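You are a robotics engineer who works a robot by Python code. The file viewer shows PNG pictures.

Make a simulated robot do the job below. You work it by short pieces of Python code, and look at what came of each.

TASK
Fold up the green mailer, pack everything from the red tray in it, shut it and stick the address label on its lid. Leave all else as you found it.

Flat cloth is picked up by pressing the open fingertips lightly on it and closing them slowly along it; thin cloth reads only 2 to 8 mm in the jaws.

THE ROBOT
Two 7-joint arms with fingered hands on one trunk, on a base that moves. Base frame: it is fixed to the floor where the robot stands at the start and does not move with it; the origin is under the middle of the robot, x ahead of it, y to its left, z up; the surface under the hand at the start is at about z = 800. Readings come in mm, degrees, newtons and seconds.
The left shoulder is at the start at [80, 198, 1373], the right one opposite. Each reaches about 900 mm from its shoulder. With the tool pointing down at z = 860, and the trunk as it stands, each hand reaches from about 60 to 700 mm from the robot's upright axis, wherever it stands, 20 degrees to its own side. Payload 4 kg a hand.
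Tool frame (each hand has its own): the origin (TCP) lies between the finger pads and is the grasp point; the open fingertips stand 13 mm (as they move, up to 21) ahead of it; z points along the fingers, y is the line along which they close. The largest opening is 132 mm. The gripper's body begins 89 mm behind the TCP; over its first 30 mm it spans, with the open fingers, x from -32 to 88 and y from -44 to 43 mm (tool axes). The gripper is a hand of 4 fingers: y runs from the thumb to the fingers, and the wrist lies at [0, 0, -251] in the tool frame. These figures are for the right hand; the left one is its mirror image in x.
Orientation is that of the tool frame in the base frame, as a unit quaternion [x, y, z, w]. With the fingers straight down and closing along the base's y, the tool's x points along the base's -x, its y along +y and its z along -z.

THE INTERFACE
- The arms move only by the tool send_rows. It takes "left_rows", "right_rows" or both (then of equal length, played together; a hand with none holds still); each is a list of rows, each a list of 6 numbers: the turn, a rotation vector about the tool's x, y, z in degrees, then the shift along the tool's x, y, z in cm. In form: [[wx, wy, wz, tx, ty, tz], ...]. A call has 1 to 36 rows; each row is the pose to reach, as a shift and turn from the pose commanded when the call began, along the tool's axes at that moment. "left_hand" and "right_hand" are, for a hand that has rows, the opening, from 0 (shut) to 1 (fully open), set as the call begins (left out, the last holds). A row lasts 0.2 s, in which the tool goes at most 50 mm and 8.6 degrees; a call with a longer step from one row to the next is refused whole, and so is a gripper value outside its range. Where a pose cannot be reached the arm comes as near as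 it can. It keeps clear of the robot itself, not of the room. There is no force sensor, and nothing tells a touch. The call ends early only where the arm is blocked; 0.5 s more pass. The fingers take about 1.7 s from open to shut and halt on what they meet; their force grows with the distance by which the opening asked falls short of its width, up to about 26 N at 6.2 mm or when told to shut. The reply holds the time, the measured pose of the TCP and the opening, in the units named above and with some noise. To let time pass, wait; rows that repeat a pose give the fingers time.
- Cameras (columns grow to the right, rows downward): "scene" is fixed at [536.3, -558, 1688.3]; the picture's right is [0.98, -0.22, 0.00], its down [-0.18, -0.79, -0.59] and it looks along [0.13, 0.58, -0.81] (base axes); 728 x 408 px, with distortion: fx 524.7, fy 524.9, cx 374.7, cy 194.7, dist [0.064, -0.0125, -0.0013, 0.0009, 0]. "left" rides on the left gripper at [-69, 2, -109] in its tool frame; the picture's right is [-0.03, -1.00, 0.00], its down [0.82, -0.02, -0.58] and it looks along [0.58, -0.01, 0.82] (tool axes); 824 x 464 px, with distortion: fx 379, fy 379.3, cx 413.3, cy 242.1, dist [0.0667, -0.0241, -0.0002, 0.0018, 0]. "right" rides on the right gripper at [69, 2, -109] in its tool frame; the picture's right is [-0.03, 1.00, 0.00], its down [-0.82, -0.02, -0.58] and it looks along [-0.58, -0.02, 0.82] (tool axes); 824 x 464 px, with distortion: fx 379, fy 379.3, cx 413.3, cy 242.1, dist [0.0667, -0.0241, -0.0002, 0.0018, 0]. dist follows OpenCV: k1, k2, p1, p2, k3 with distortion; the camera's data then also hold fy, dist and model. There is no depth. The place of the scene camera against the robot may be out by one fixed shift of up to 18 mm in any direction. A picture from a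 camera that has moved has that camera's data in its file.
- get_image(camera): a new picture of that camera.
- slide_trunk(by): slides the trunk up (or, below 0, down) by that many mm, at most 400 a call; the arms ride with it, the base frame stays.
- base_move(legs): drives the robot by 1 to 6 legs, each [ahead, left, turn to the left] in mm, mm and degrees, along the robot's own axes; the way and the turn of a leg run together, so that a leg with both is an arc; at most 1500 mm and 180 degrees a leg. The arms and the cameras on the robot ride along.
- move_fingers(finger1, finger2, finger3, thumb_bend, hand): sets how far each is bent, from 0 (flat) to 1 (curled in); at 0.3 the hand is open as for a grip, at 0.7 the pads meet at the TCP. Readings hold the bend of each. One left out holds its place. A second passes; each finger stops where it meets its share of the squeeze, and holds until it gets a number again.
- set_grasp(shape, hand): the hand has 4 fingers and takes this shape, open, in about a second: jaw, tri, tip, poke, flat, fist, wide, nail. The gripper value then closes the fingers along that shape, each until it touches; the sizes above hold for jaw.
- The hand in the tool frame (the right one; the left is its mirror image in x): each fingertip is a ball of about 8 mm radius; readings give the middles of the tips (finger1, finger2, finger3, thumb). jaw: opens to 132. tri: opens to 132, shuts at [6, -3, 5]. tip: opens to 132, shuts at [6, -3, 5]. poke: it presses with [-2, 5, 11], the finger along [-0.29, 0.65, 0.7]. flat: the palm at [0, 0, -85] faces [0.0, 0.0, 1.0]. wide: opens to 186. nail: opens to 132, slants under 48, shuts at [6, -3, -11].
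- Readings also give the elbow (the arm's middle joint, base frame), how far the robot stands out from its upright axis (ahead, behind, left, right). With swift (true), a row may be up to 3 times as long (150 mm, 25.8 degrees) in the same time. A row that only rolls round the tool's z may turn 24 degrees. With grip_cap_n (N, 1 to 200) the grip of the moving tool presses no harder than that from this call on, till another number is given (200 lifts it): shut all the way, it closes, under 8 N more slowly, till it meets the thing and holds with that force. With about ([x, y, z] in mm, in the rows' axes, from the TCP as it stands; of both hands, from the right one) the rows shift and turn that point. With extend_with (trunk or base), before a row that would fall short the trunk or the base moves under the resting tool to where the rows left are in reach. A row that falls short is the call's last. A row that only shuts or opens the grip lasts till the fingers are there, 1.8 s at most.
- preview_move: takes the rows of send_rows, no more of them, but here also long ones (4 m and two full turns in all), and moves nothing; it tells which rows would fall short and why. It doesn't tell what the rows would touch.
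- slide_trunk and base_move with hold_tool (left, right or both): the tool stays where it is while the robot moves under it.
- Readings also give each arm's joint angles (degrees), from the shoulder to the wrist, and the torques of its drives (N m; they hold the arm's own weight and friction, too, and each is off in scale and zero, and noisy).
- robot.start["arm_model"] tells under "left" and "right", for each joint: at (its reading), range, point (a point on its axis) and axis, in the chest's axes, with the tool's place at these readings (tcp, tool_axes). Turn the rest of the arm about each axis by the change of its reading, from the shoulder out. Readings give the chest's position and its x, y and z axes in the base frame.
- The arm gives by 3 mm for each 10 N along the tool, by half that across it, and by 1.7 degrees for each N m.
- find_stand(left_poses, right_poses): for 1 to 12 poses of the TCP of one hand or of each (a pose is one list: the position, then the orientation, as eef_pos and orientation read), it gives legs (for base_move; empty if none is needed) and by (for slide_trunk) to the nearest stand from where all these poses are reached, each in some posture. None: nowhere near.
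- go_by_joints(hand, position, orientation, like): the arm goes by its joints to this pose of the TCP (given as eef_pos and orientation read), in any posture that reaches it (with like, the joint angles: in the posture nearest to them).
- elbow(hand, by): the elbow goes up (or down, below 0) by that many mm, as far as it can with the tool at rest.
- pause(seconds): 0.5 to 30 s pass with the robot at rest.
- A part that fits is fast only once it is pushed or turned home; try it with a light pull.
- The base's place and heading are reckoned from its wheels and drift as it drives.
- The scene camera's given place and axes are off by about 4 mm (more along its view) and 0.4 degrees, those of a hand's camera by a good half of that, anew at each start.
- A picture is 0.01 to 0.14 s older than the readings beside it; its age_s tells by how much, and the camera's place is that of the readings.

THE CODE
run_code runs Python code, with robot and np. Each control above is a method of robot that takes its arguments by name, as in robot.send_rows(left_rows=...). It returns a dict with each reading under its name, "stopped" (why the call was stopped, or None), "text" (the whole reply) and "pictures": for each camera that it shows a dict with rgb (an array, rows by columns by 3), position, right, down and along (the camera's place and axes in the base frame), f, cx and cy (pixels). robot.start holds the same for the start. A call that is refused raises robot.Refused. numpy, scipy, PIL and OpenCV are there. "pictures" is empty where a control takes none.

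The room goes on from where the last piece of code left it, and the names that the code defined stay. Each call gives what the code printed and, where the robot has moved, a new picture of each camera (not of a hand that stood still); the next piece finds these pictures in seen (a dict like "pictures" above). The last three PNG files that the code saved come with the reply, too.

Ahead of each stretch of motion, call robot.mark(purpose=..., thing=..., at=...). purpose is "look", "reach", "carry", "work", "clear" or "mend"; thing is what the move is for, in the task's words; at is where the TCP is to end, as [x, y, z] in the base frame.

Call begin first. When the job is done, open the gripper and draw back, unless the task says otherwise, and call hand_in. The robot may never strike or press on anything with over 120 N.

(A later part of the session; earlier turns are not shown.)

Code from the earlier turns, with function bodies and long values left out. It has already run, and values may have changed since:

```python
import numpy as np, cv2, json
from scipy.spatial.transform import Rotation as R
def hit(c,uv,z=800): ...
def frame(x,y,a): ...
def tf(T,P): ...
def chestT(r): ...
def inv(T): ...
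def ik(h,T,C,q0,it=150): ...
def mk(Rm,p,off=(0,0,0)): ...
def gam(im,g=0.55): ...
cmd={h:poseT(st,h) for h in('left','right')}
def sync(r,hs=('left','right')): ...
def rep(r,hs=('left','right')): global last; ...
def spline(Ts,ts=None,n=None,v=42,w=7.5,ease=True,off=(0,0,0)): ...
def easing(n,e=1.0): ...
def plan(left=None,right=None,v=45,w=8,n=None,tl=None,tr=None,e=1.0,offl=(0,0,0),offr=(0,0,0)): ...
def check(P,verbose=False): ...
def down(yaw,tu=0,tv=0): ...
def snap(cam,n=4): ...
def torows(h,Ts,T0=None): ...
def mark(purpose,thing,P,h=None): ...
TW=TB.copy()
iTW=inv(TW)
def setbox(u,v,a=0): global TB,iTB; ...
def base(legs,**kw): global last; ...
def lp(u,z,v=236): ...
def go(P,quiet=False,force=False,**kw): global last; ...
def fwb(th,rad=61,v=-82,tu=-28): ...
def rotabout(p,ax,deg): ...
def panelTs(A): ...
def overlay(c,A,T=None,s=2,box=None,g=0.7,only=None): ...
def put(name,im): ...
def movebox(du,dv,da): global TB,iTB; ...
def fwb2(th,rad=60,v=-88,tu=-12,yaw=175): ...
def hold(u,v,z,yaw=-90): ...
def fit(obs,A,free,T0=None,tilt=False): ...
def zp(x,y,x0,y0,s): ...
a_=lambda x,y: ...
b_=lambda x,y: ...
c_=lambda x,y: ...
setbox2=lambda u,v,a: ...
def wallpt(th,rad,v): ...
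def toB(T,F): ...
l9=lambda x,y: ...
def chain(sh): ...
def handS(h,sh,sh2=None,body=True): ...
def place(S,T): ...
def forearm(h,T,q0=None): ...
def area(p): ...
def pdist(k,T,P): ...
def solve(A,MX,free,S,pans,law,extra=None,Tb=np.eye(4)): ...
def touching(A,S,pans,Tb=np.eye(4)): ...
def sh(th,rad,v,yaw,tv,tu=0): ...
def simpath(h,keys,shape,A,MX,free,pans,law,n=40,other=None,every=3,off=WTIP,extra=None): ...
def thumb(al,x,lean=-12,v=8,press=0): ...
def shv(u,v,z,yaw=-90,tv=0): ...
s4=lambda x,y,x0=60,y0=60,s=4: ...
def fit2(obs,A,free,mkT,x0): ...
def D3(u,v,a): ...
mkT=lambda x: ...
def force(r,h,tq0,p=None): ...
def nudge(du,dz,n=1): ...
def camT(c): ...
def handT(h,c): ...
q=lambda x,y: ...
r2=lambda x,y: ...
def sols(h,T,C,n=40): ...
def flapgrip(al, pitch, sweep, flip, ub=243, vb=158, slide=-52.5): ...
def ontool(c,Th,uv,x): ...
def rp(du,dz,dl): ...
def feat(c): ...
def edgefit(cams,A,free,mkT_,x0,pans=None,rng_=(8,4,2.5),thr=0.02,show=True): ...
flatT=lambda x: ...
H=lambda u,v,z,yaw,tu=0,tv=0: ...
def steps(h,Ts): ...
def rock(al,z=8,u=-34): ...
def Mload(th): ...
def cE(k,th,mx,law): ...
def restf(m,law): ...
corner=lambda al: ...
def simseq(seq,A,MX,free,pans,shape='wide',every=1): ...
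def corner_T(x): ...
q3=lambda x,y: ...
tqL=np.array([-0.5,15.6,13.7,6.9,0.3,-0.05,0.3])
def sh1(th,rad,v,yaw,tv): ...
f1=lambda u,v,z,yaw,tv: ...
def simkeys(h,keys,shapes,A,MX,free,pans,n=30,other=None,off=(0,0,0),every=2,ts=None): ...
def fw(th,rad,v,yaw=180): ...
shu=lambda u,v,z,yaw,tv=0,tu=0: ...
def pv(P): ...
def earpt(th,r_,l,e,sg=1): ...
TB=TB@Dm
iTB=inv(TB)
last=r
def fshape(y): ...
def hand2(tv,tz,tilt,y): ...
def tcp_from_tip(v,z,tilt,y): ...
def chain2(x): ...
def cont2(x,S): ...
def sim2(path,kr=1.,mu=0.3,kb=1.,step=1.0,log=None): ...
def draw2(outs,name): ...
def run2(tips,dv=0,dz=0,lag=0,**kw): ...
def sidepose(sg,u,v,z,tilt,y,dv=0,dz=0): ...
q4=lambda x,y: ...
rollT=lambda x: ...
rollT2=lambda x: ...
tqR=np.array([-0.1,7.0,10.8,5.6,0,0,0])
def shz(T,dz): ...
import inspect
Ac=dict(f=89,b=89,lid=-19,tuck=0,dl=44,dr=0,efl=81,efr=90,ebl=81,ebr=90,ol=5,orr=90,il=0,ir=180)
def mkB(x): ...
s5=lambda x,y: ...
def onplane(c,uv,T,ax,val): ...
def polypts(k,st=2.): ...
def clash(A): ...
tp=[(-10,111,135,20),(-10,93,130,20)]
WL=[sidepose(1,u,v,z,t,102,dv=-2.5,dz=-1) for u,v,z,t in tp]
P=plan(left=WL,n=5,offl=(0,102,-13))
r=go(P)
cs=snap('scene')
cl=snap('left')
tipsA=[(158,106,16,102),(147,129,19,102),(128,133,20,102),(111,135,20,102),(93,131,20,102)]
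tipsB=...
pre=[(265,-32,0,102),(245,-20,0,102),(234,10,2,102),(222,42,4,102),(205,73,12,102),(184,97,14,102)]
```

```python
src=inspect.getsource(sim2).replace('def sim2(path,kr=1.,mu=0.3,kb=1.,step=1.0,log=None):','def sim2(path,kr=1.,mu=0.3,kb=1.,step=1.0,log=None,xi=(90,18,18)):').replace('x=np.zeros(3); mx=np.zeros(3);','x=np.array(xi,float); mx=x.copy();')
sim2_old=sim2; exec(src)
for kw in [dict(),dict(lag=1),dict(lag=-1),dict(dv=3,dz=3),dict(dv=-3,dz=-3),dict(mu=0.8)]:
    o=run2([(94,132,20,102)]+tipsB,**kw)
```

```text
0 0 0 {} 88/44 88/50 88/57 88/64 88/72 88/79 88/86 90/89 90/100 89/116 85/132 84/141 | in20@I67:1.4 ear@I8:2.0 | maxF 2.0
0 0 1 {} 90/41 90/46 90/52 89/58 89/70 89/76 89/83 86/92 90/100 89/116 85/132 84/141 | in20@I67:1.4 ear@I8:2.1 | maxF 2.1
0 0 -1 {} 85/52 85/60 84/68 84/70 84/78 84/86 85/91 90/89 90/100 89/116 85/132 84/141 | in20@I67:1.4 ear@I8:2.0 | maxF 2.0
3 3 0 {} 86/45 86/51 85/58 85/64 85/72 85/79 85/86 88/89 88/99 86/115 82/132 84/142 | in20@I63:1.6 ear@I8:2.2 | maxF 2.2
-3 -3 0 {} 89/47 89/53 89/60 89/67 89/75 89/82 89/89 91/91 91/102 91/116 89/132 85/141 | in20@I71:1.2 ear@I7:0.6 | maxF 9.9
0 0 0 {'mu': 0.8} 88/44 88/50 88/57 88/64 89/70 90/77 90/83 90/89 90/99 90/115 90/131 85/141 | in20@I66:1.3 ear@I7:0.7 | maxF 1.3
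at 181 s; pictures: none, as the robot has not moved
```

```python
tipsB=[(91,128,20,98),(87,124,20,91),(83,119,20,83),(79,114,20,74),(75,108,20,62),(71,102,20,50),(67,96,20,39),(65,91,19.5,34),(64,81,15,34),(66,67,8.5,34),(71.5,53,3,34),(80,41,0,34)]
for kw in [dict(),dict(lag=1),dict(lag=-1),dict(dv=3,dz=3),dict(dv=-3,dz=-3),dict(dv=3,dz=-3),dict(mu=0.8)]:
    o=run2([(94,132,20,102)]+tipsB,**kw)
o=run2([(94,132,20,102)]+tipsB+[(88,41,0,26),(96,40,0,19),(103,39,0,13)])
for x,S,s in o: print(x.round(),s)
```

```text
0 0 0 {} 88/44 88/50 88/57 88/64 88/72 88/79 88/86 90/89 90/100 86/117 82/133 85/147 | in20@I55:2.1 ear@I8:3.3 | maxF 3.3
0 0 1 {} 90/41 90/46 90/52 89/58 89/70 89/76 89/83 86/92 90/100 86/117 82/133 85/147 | in20@I55:2.1 ear@I8:3.3 | maxF 3.3
0 0 -1 {} 85/52 85/60 84/68 84/70 84/78 84/86 85/91 90/89 90/100 86/117 82/133 85/147 | in20@I55:2.1 ear@I8:3.3 | maxF 3.3
3 3 0 {} 86/45 86/51 85/58 85/64 85/72 85/79 85/86 88/89 88/99 84/116 81/132 84/148 | in20@I51:2.4 ear@I8:3.9 | maxF 3.9
-3 -3 0 {} 89/47 89/53 89/60 89/67 89/75 89/82 89/89 91/91 91/102 89/117 83/133 85/147 | in20@I59:1.8 ear@I7:2.5 | maxF 9.9
3 -3 0 {} 88/45 88/51 88/59 88/66 88/74 88/82 88/89 88/95 87/106 83/122 83/137 86/152 | in20@I54:1.9 ear@I7:2.5 | maxF 3.3
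0 0 0 {'mu': 0.8} 88/44 88/50 88/57 88/64 89/70 90/77 90/83 90/89 90/99 90/115 90/132 85/147 | in20@I54:1.8 ear@I7:2.3 | maxF 2.3
0 0 0 {} 88/44 88/50 88/57 88/64 88/72 88/79 88/86 90/89 90/100 86/117 82/133 85/147 86/155 87/165 89/176 | in20@I40:2.9 th20@O37:6.9 | maxF 6.9
[88. 25. 20.] in20@I52:0.7
[88. 28. 22.] in20@I51:0.7
[88. 32. 26.] in20@I50:0.8
[88. 36. 29.] in20@I50:0.9
[88. 40. 32.] in20@I49:0.9
[88. 43. 36.] in20@I50:1.0
[88. 47. 39.] in20@I52:1.0
[90. 48. 41.] in20@I50:0.4 th20@O66:1.7
[90. 54. 46.] in20@I49:1.2
[86. 63. 54.] in20@I54:1.2 th20@O56:0.2
[82. 68. 65.] in20@I59:1.7 ear@I10:2.4
[85. 69. 79.] in20@I55:2.1 ear@I8:3.3
[86. 70. 85.] in20@I49:2.5 ear@I7:3.8
[87. 75. 90.] in20@I43:2.8 ear@I6:3.7
[89. 81. 94.] in20@I40:2.9 th20@O37:6.9
at 181 s; pictures: none, as the robot has not moved
```

```python
PL=[TB@sidepose(1,-10+min(i,11)*0.3*(i>7),v,z,t,y,dv=-2.5,dz=-1.5) for i,(v,z,t,y) in enumerate(tipsB)]
R0=iTB@cmd['right']
fR,N=spline([cmd['right'],TB@H(3,-119.5,34.8,90,0,14),TB@H(3,-118.5,34.5,90,0,3)],[1,1])
ss=[0,0,0,0,0,0.04,0.15,0.33,0.55,0.76,0.92,1]
PR=[fR(s) for s in ss]
P={'left':PL,'right':PR}
print(steps('left',PL),steps('right',PR),pv(P))
mark('work','green mailer: left inner wall',P,'left')
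r=go(P,left_hand=52/186)
cs=snap('scene'); cl=snap('left'); cr=snap('right')
Ac.update(il=150,ol=86,dl=88,lid=-25)
put('s.png',overlay(cs,Ac,s=4,box=(60,50,300,320)))
put('l.png',overlay(cl,Ac,s=2,only=['ol','il','dl','b']))
```

```text
(np.float64(15.334303253807025), np.float64(6.5)) (np.float64(0.7548750294604304), np.float64(5.598715099414296)) every row is in reach
t 184.0 stopped None chest [-93.4, -66.2, 1341.0]
left box [ -6.  112.4  45.4] err [0.7 0.9 0.6] [ 0.3  0.4 -0.2] w 46.5 q [-16 -18  35  92 125 141  55] tq [-0.34, 6.69, 10.25, 6.7, -0.68, -0.56, 0.38]
   tips [[-23.7, 86.2, 41.7], [11.9, 85.7, 41.0], [11.7, 136.7, 41.9], [-24.9, 145.3, 41.1]]
right box [   3.6 -116.9   33.8] err [ 0.6  1.6 -0.7] [ 0.2  0.1 -0.1] w 17.3 q [-15 -10  27  91 124 139  46] tq [0.06, 5.21, 7.33, 3.43, -0.2, -0.14, -0.05]
   tips [[-14.7, -103.1, 28.5], [22.0, -102.6, 29.0], [22.1, -121.9, 35.3], [-14.5, -122.0, 34.7]]
at 184 s; pictures: scene, right, left, s.png, l.png
```

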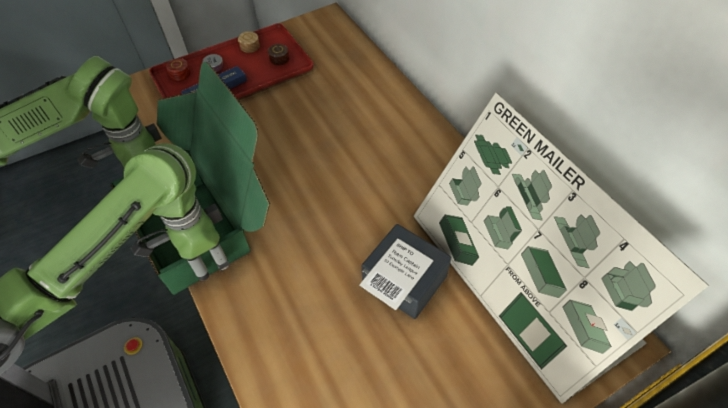

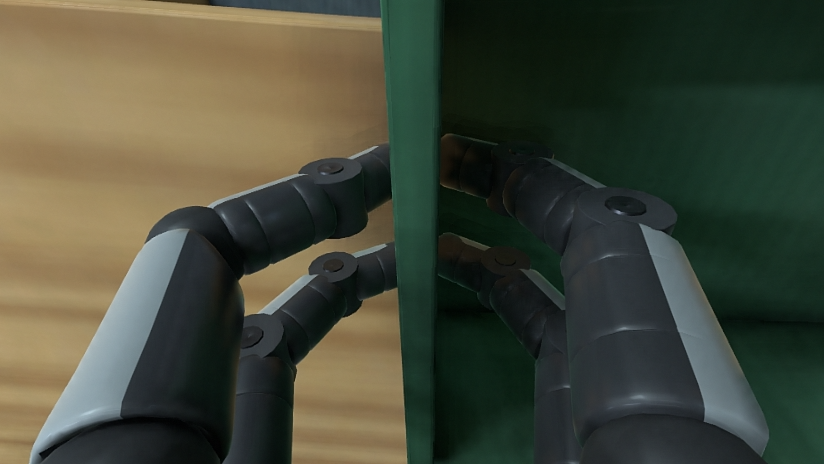

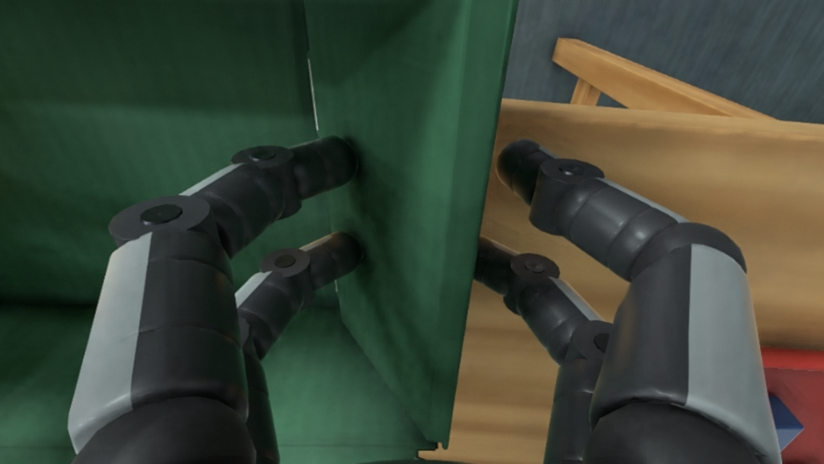

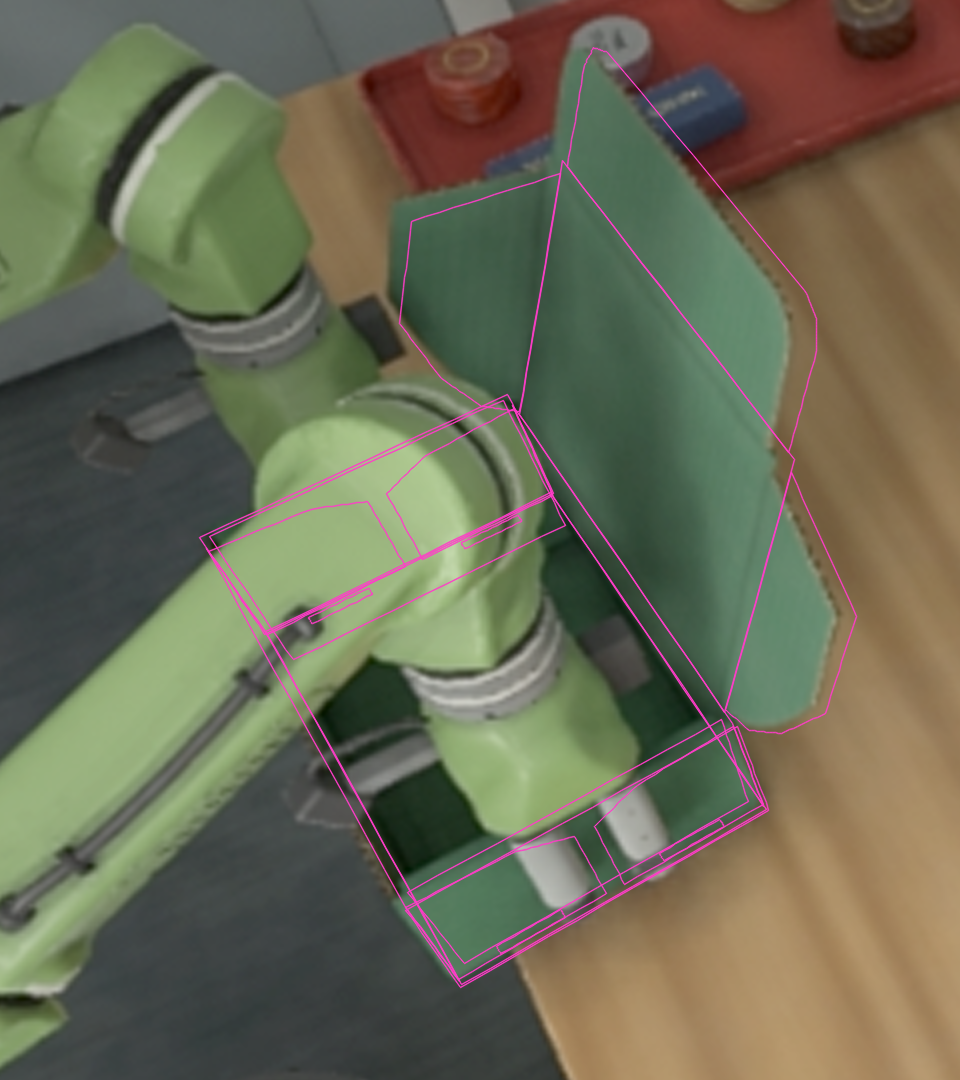

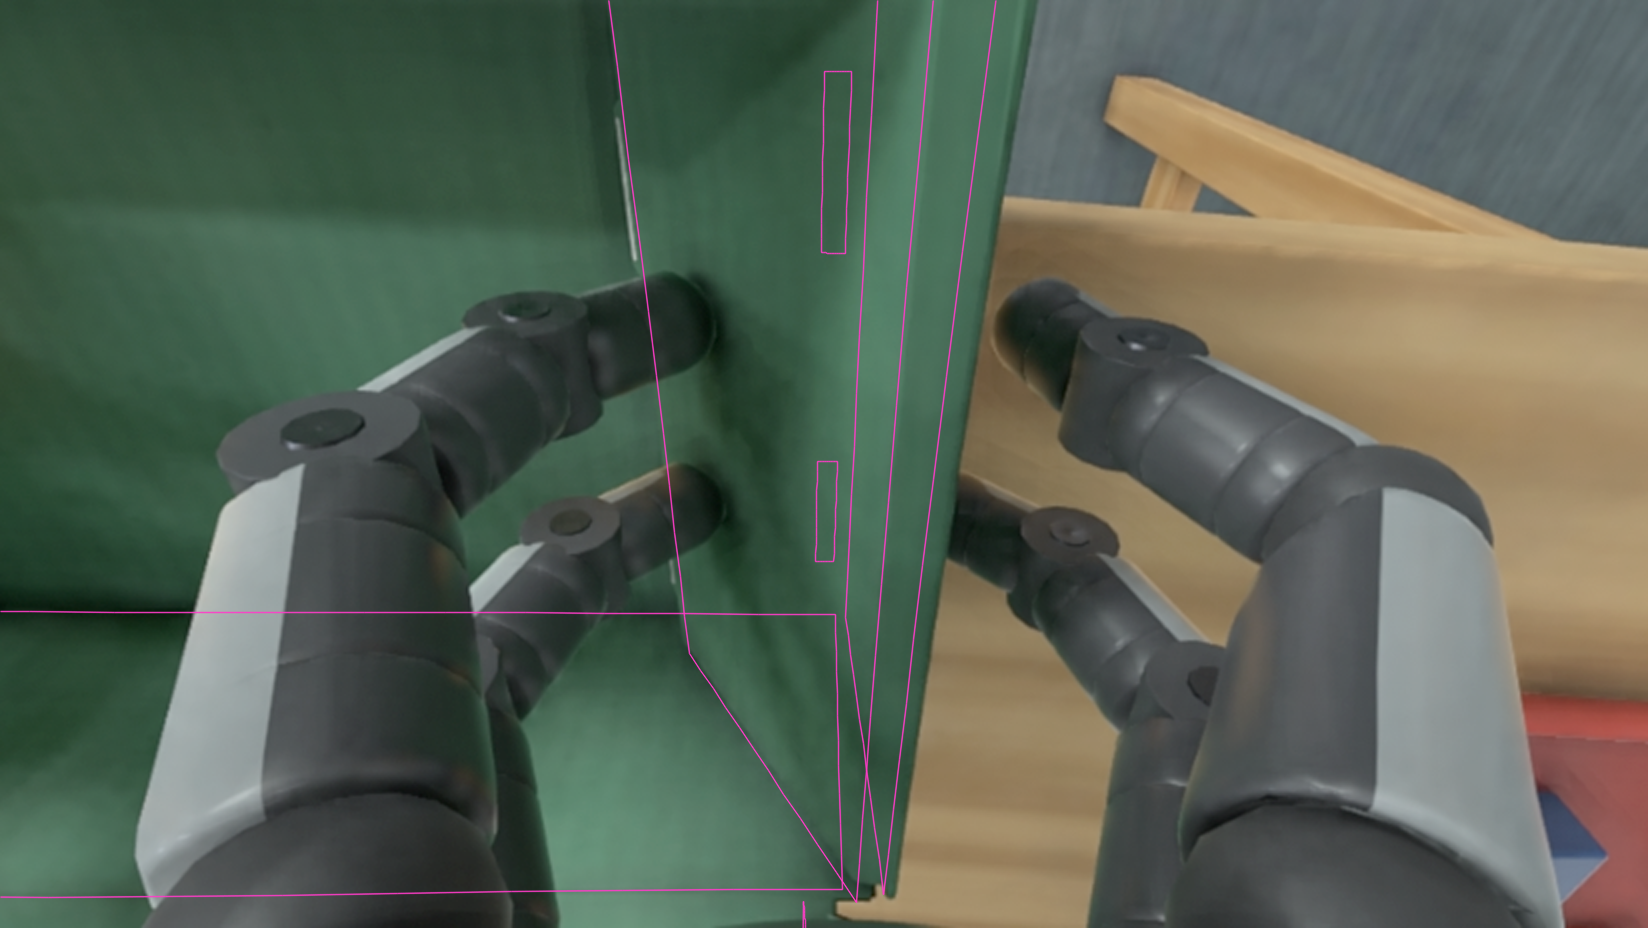

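```python
P=plan(left=[H(-6,117.5,42,-90)],n=3)
P['left']+= [P['left'][-1]]*4
P['left']+= [TB@H(-6,117.5,z,-90) for z in (39.5,37,35)]
mark('work','green mailer: left inner wall',P,'left')
r=go(P,left_hand=0.0)
print(force(r,'left',tqL))
cs=snap('scene'); cl=snap('left')
Ac.update(il=180,ol=90,dl=80,lid=-21)
put('s.png',overlay(cs,Ac,s=4,box=(60,50,300,320)))
put('l.png',cv2.resize(gam(cl['rgb'],0.55),None,fx=2,fy=2,interpolation=cv2.INTER_CUBIC))
```

```text
t 186.3 stopped None chest [-94.0, -65.1, 1341.4]
left box [ -6.2 123.6  36.6] err [-0.2  6.1  1.6] [ 0.7 -0.  -0.1] w 19.5 q [-14 -18  33  92 126 139  55] tq [-4.08, 7.6, 10.18, 5.97, 2.45, 1.1, 0.3]
   tips [[-24.6, 111.0, 36.7], [11.7, 109.4, 36.5], [11.2, 129.2, 35.2], [-25.5, 129.6, 35.8]]
(array([-6.61190283, -6.15181349, -5.4630777 ]), array([-1. , -4. ,  0. ,  1.5,  0.2, -0.8,  0. ]))
at 186 s; pictures: scene, left, s.png, l.png
```

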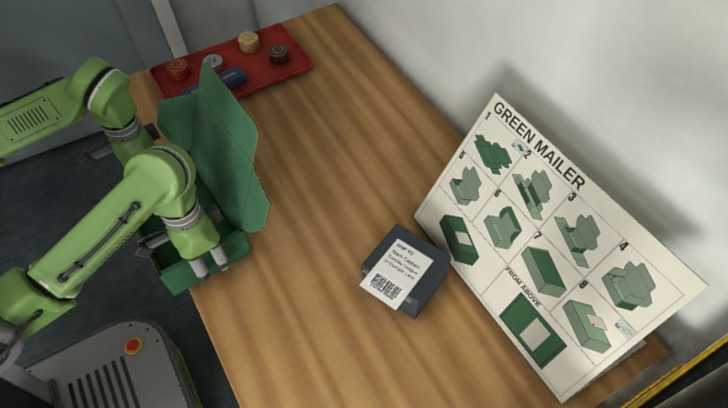

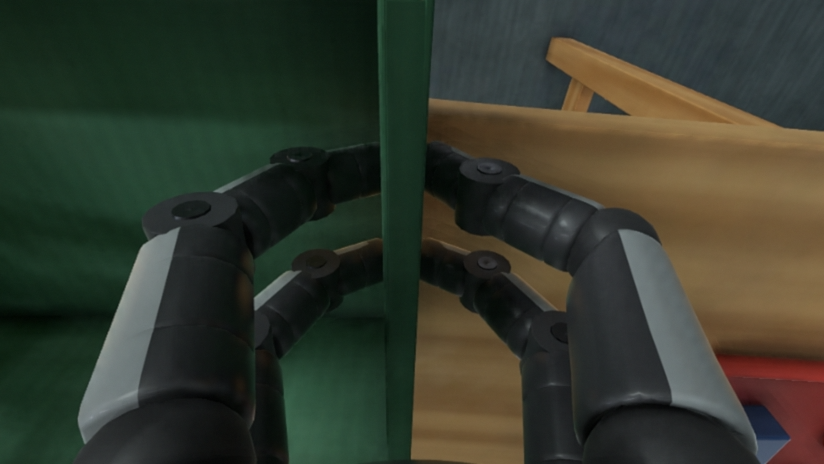

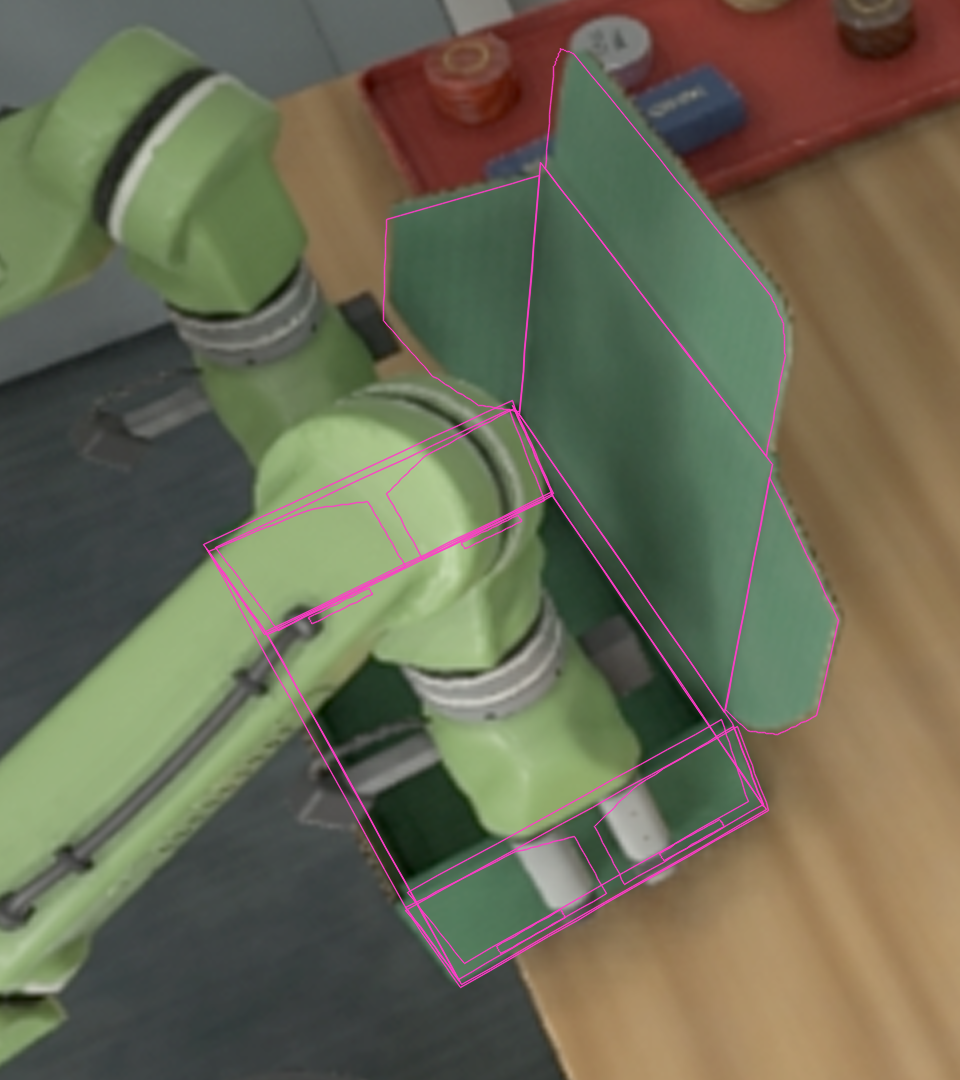

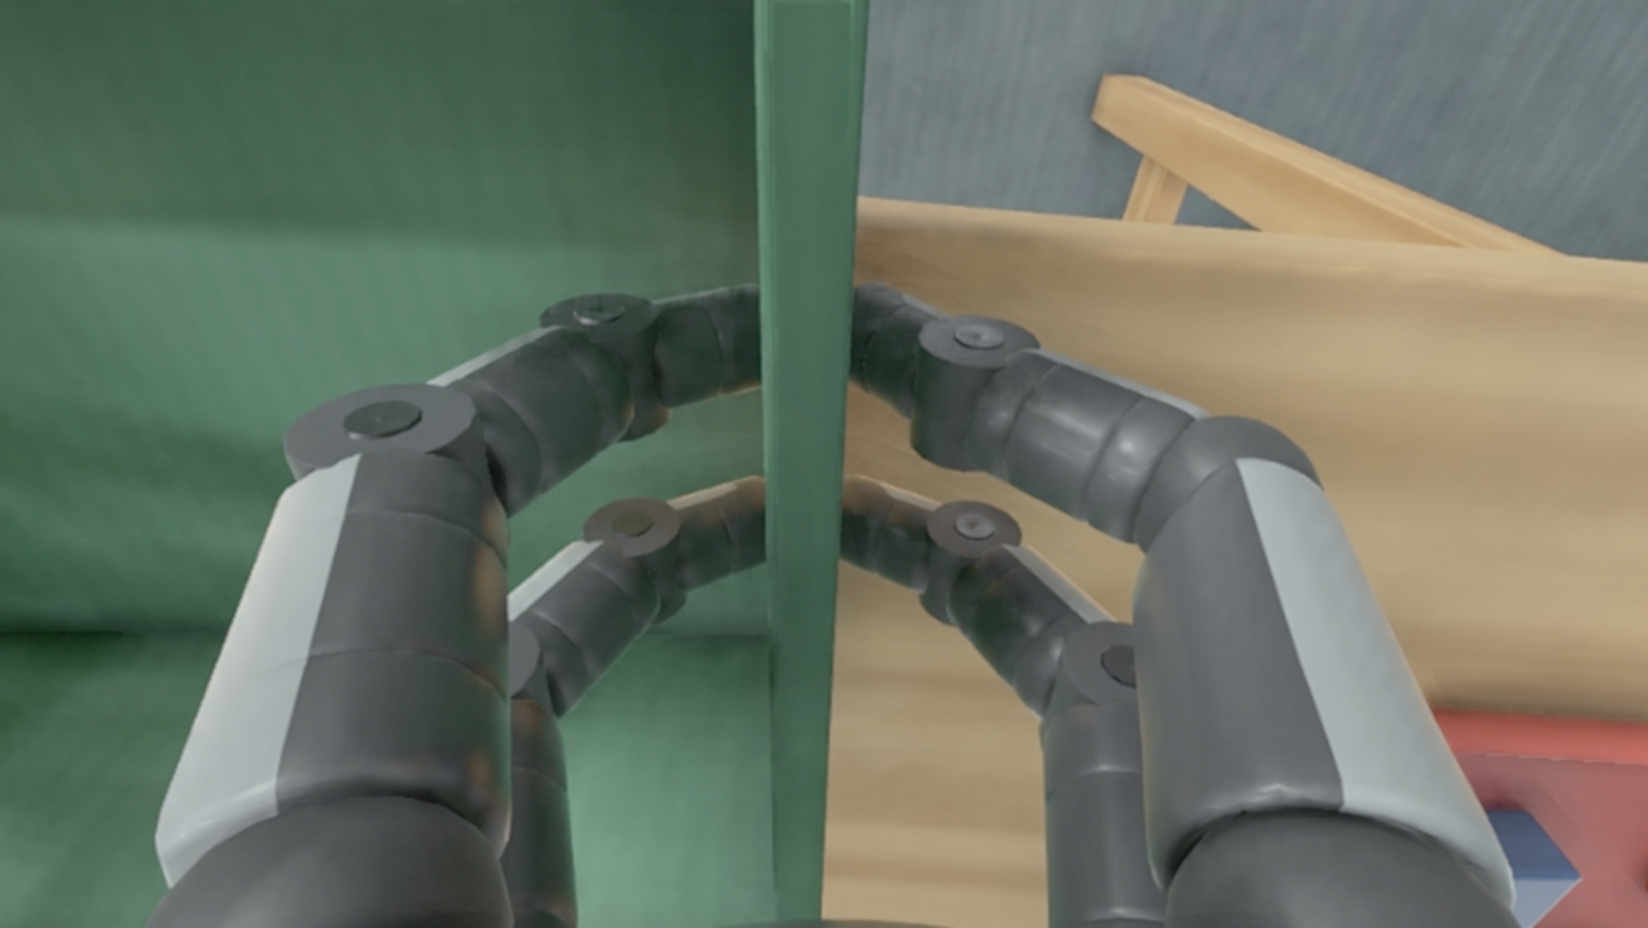

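```python
print('scene cam in TW',tf(iTW,cs['position']).round())
for uv in [(557,40),(577,41),(553,60)]:
    print('trestle foot',tf(iTW,hit(cl,uv,0)).round())
print('chest TW',tf(iTW,last['chest position']).round())
def Tw(u,v,z,yaw,tu=0,tv=0): return TW@mk(down(yaw,tu,tv),[u,v,z])
C0=chestT(last)
def chest_at(du,dv,dz=0):
    C=C0.copy(); C[:3,3]+=TW[:3,:3]@np.array([du,dv,dz]); return C
things={'red':(-14,434,15),'tin':(69,417,12),'light':(179,448,15),'brown':(222,362,15),'pen':(40,338,12)}
for du,dv,dz in [(170,0,0),(170,60,0),(170,60,-80),(200,60,0)]:
    o=[]
    for k,p in things.items():
        for tu in(0,-10,-20):
            q,e,ea=ik('left',Tw(*p,-90,tu),chest_at(du,dv,dz),last['left_joint angles'])
            if max(e,ea)<1: break
        o.append('%s tu%d e%.0f q4 %.0f'%(k,tu,max(e,ea),q[3]))
    print(du,dv,dz,o)
print(robot.find_stand(left_poses=[list(T[:3,3])+list(R.from_matrix(T[:3,:3]).as_quat()) for T in [Tw(*p,-90) for p in things.values()]+[Tw(10,50,20,-90)]])['text'])
```

```text
scene cam in TW [-137. -682.  888.]
trestle foot [-143.  442. -800.]
trestle foot [-144.  486. -800.]
trestle foot [-104.  446. -800.]
chest TW [-570.   -6.  541.]
170 0 0 ['red tu0 e0 q4 75', 'tin tu0 e0 q4 65', 'light tu0 e0 q4 35', 'brown tu0 e0 q4 33', 'pen tu0 e0 q4 77']
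170 60 0 ['red tu0 e0 q4 82', 'tin tu0 e0 q4 71', 'light tu0 e0 q4 45', 'brown tu0 e0 q4 40', 'pen tu0 e0 q4 81']
170 60 -80 ['red tu0 e0 q4 80', 'tin tu0 e0 q4 70', 'light tu0 e0 q4 50', 'brown tu0 e0 q4 47', 'pen tu0 e0 q4 80']
200 60 0 ['red tu0 e0 q4 86', 'tin tu0 e0 q4 76', 'light tu0 e0 q4 52', 'brown tu0 e0 q4 49', 'pen tu0 e0 q4 86']
legs: [[300.0, 75.0, 0.0]]
by: 0.0
at 186 s; pictures: scene
```

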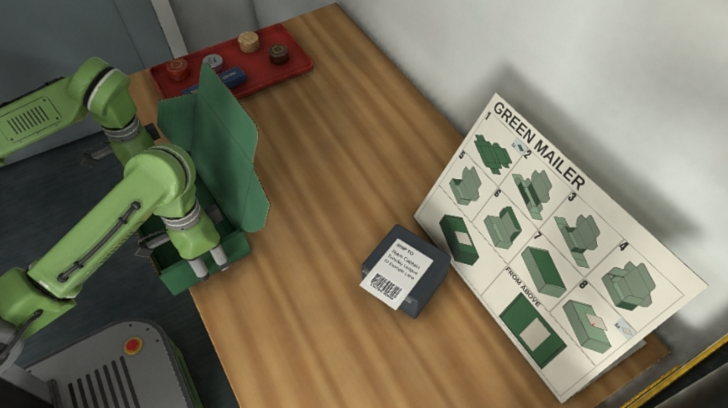

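```python
cs_before=snap('scene',8)
Tb0,Ab0,xb0=edgefit([cs_before],{**Ac,'f':85},['lid','dl','f'],mkB,[0,0,0],pans=['lid','tuck','dl','dr','f'])
Lh=H(-6,121.5,35,-90); Rh=iTB@cmd['right']
up=lambda T,dz: mk(T[:3,:3],T[:3,3]+[0,0,dz])
P=plan(left=[up(Lh,18)],right=[up(Rh,18)],n=3)
dest=TW[:3,:3]@np.array([180,60,0])
robot.mark(purpose='carry',thing='green mailer',at=[float(round(x)) for x in (TB@Rh)[:3,3]+dest])
r=go(P)
def BT(r):
    x,y,a=r['robot x, y, heading']; return frame(x,y,a)
B0=BT(last)
r=base([[180,60,0]])
D=BT(r)@inv(B0); print(D.round(3))
TB=D@TB; iTB=inv(TB); movebox(0,0,0)
print(r['text'].split('clock')[0]); rep(r)
```

```text
pose [ 2.8  3.7 -0.8] {'lid': -21.5, 'dl': 73.9, 'f': 89.1} n 90 med 0.32
t 187.4 stopped None chest [-92.3, -64.7, 1340.3]
left box [ -7.  125.2  51.1] err [-1.   3.7 -1.9] [0.4 0.4 0. ] w 18.8 q [-14 -19  37  93 123 143  52] tq [-2.48, 8.89, 11.89, 7.25, 0.94, 0.52, 0.27]
   tips [[-24.3, 112.0, 50.4], [10.9, 111.0, 51.0], [11.3, 129.8, 49.8], [-25.9, 130.1, 50.2]]
right box [   3.1 -117.4   49.3] err [ 0.1  1.1 -3.2] [-0.2  0.2  0. ] w 17.2 q [-15 -12  31  91 120 144  43] tq [-1.08, 7.69, 10.57, 5.4, 0.71, 0.68, -0.06]
   tips [[-14.7, -104.7, 45.7], [21.3, -104.7, 45.6], [20.6, -123.4, 49.5], [-16.2, -124.0, 50.2]]
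[49.7, 47.1, 19.2] None
[[ 1.00000e+00 -2.00000e-03  0.00000e+00  1.45889e+02]
 [ 2.00000e-03  1.00000e+00  0.00000e+00  1.10968e+02]
 [ 0.00000e+00  0.00000e+00  1.00000e+00  0.00000e+00]
 [ 0.00000e+00  0.00000e+00  0.00000e+00  1.00000e+00]]
box in table frame [17.5 49.1] 4.3

t 189.6 stopped None chest [53.2, 49.6, 1342.0]
left box [ -4.8 125.1  51.9] err [ 1.2  3.6 -1.1] [ 0.4  0.3 -0.3] w 18.7 q [-14 -19  37  93 123 143  52] tq [-2.62, 7.88, 11.66, 7.6, 0.95, 0.56, 0.26]
   tips [[-22.9, 111.7, 51.0], [12.7, 109.9, 51.8], [13.5, 129.6, 50.6], [-23.7, 130.1, 50.9]]
right box [   3.8 -116.3   48.8] err [ 0.8  2.2 -3.7] [-0.3  0.2 -0.4] w 16.5 q [-15 -12  31  91 120 144  43] tq [-1.85, 7.35, 10.78, 5.98, 0.71, 0.72, -0.01]
   tips [[-14.0, -103.5, 45.2], [22.2, -104.8, 45.1], [21.7, -122.9, 49.1], [-15.2, -123.0, 48.6]]
at 190 s; pictures: scene, right, left
```

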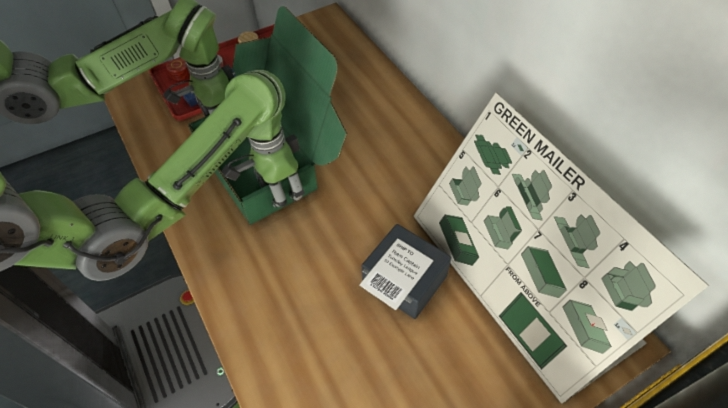

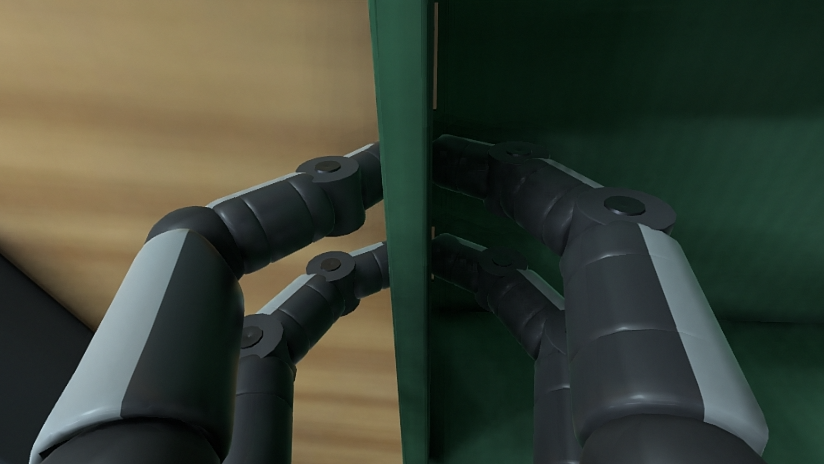

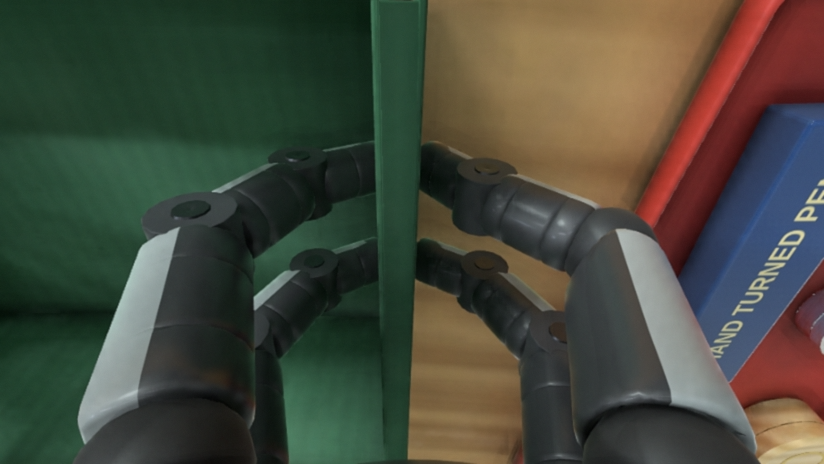

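```python
P=plan(left=[up(Lh,-2)],right=[up(Rh,-2.5)],n=4)
mark('carry','green mailer',P,'right')
r=go(P)
print(force(r,'right',tqR))
cs=snap('scene',8); cl=snap('left'); cr=snap('right')
Tb1,Ab1,xb1=edgefit([cs],Ab0,['lid','dl','f'],mkB,[2,3,0],pans=['lid','tuck','dl','dr','f'])
put('s.png',overlay(cs,Ab1,T=Tb1,s=4,box=(150,0,390,240)))
put('r.png',overlay(cr,Ab1,T=Tb1,s=2,only=['or','ir','base','b']))
put('l.png',overlay(cl,Ab1,T=Tb1,s=2,only=['ol','il','base','b']))
```

```text
t 190.7 stopped None chest [49.3, 47.9, 1340.8]
left box [ -5.3 125.4  36.1] err [0.7 3.9 3.1] [ 0.4  0.  -0.3] w 18.4 q [-14 -18  33  93 127 138  55] tq [-2.0, 6.73, 9.05, 4.54, 1.2, 0.26, 0.23]
   tips [[-23.3, 112.0, 35.1], [12.3, 110.2, 36.1], [13.1, 129.9, 34.9], [-24.1, 130.4, 35.0]]
right box [   3.1 -116.3   34.9] err [0.1 2.2 2.9] [-0.3 -0.3 -0.4] w 15.9 q [-15 -10  27  91 124 139  47] tq [-2.34, 4.14, 6.18, 2.26, 1.44, 1.14, -0.05]
   tips [[-14.4, -104.0, 30.5], [21.6, -104.7, 31.4], [21.0, -123.7, 34.7], [-15.8, -123.0, 34.5]]
(array([ -0.19625848,   5.96422724, -11.69298496]), array([-0.1,  0.8, -0.4, -0. , -0.1,  0.1, -0.1]))
pose [ 3.4  4.3 -0.6] {'lid': -21.9, 'dl': 76.0, 'f': 86.5} n 91 med 0.22
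at 191 s; pictures: scene, right, left, s.png, r.png, l.png
```

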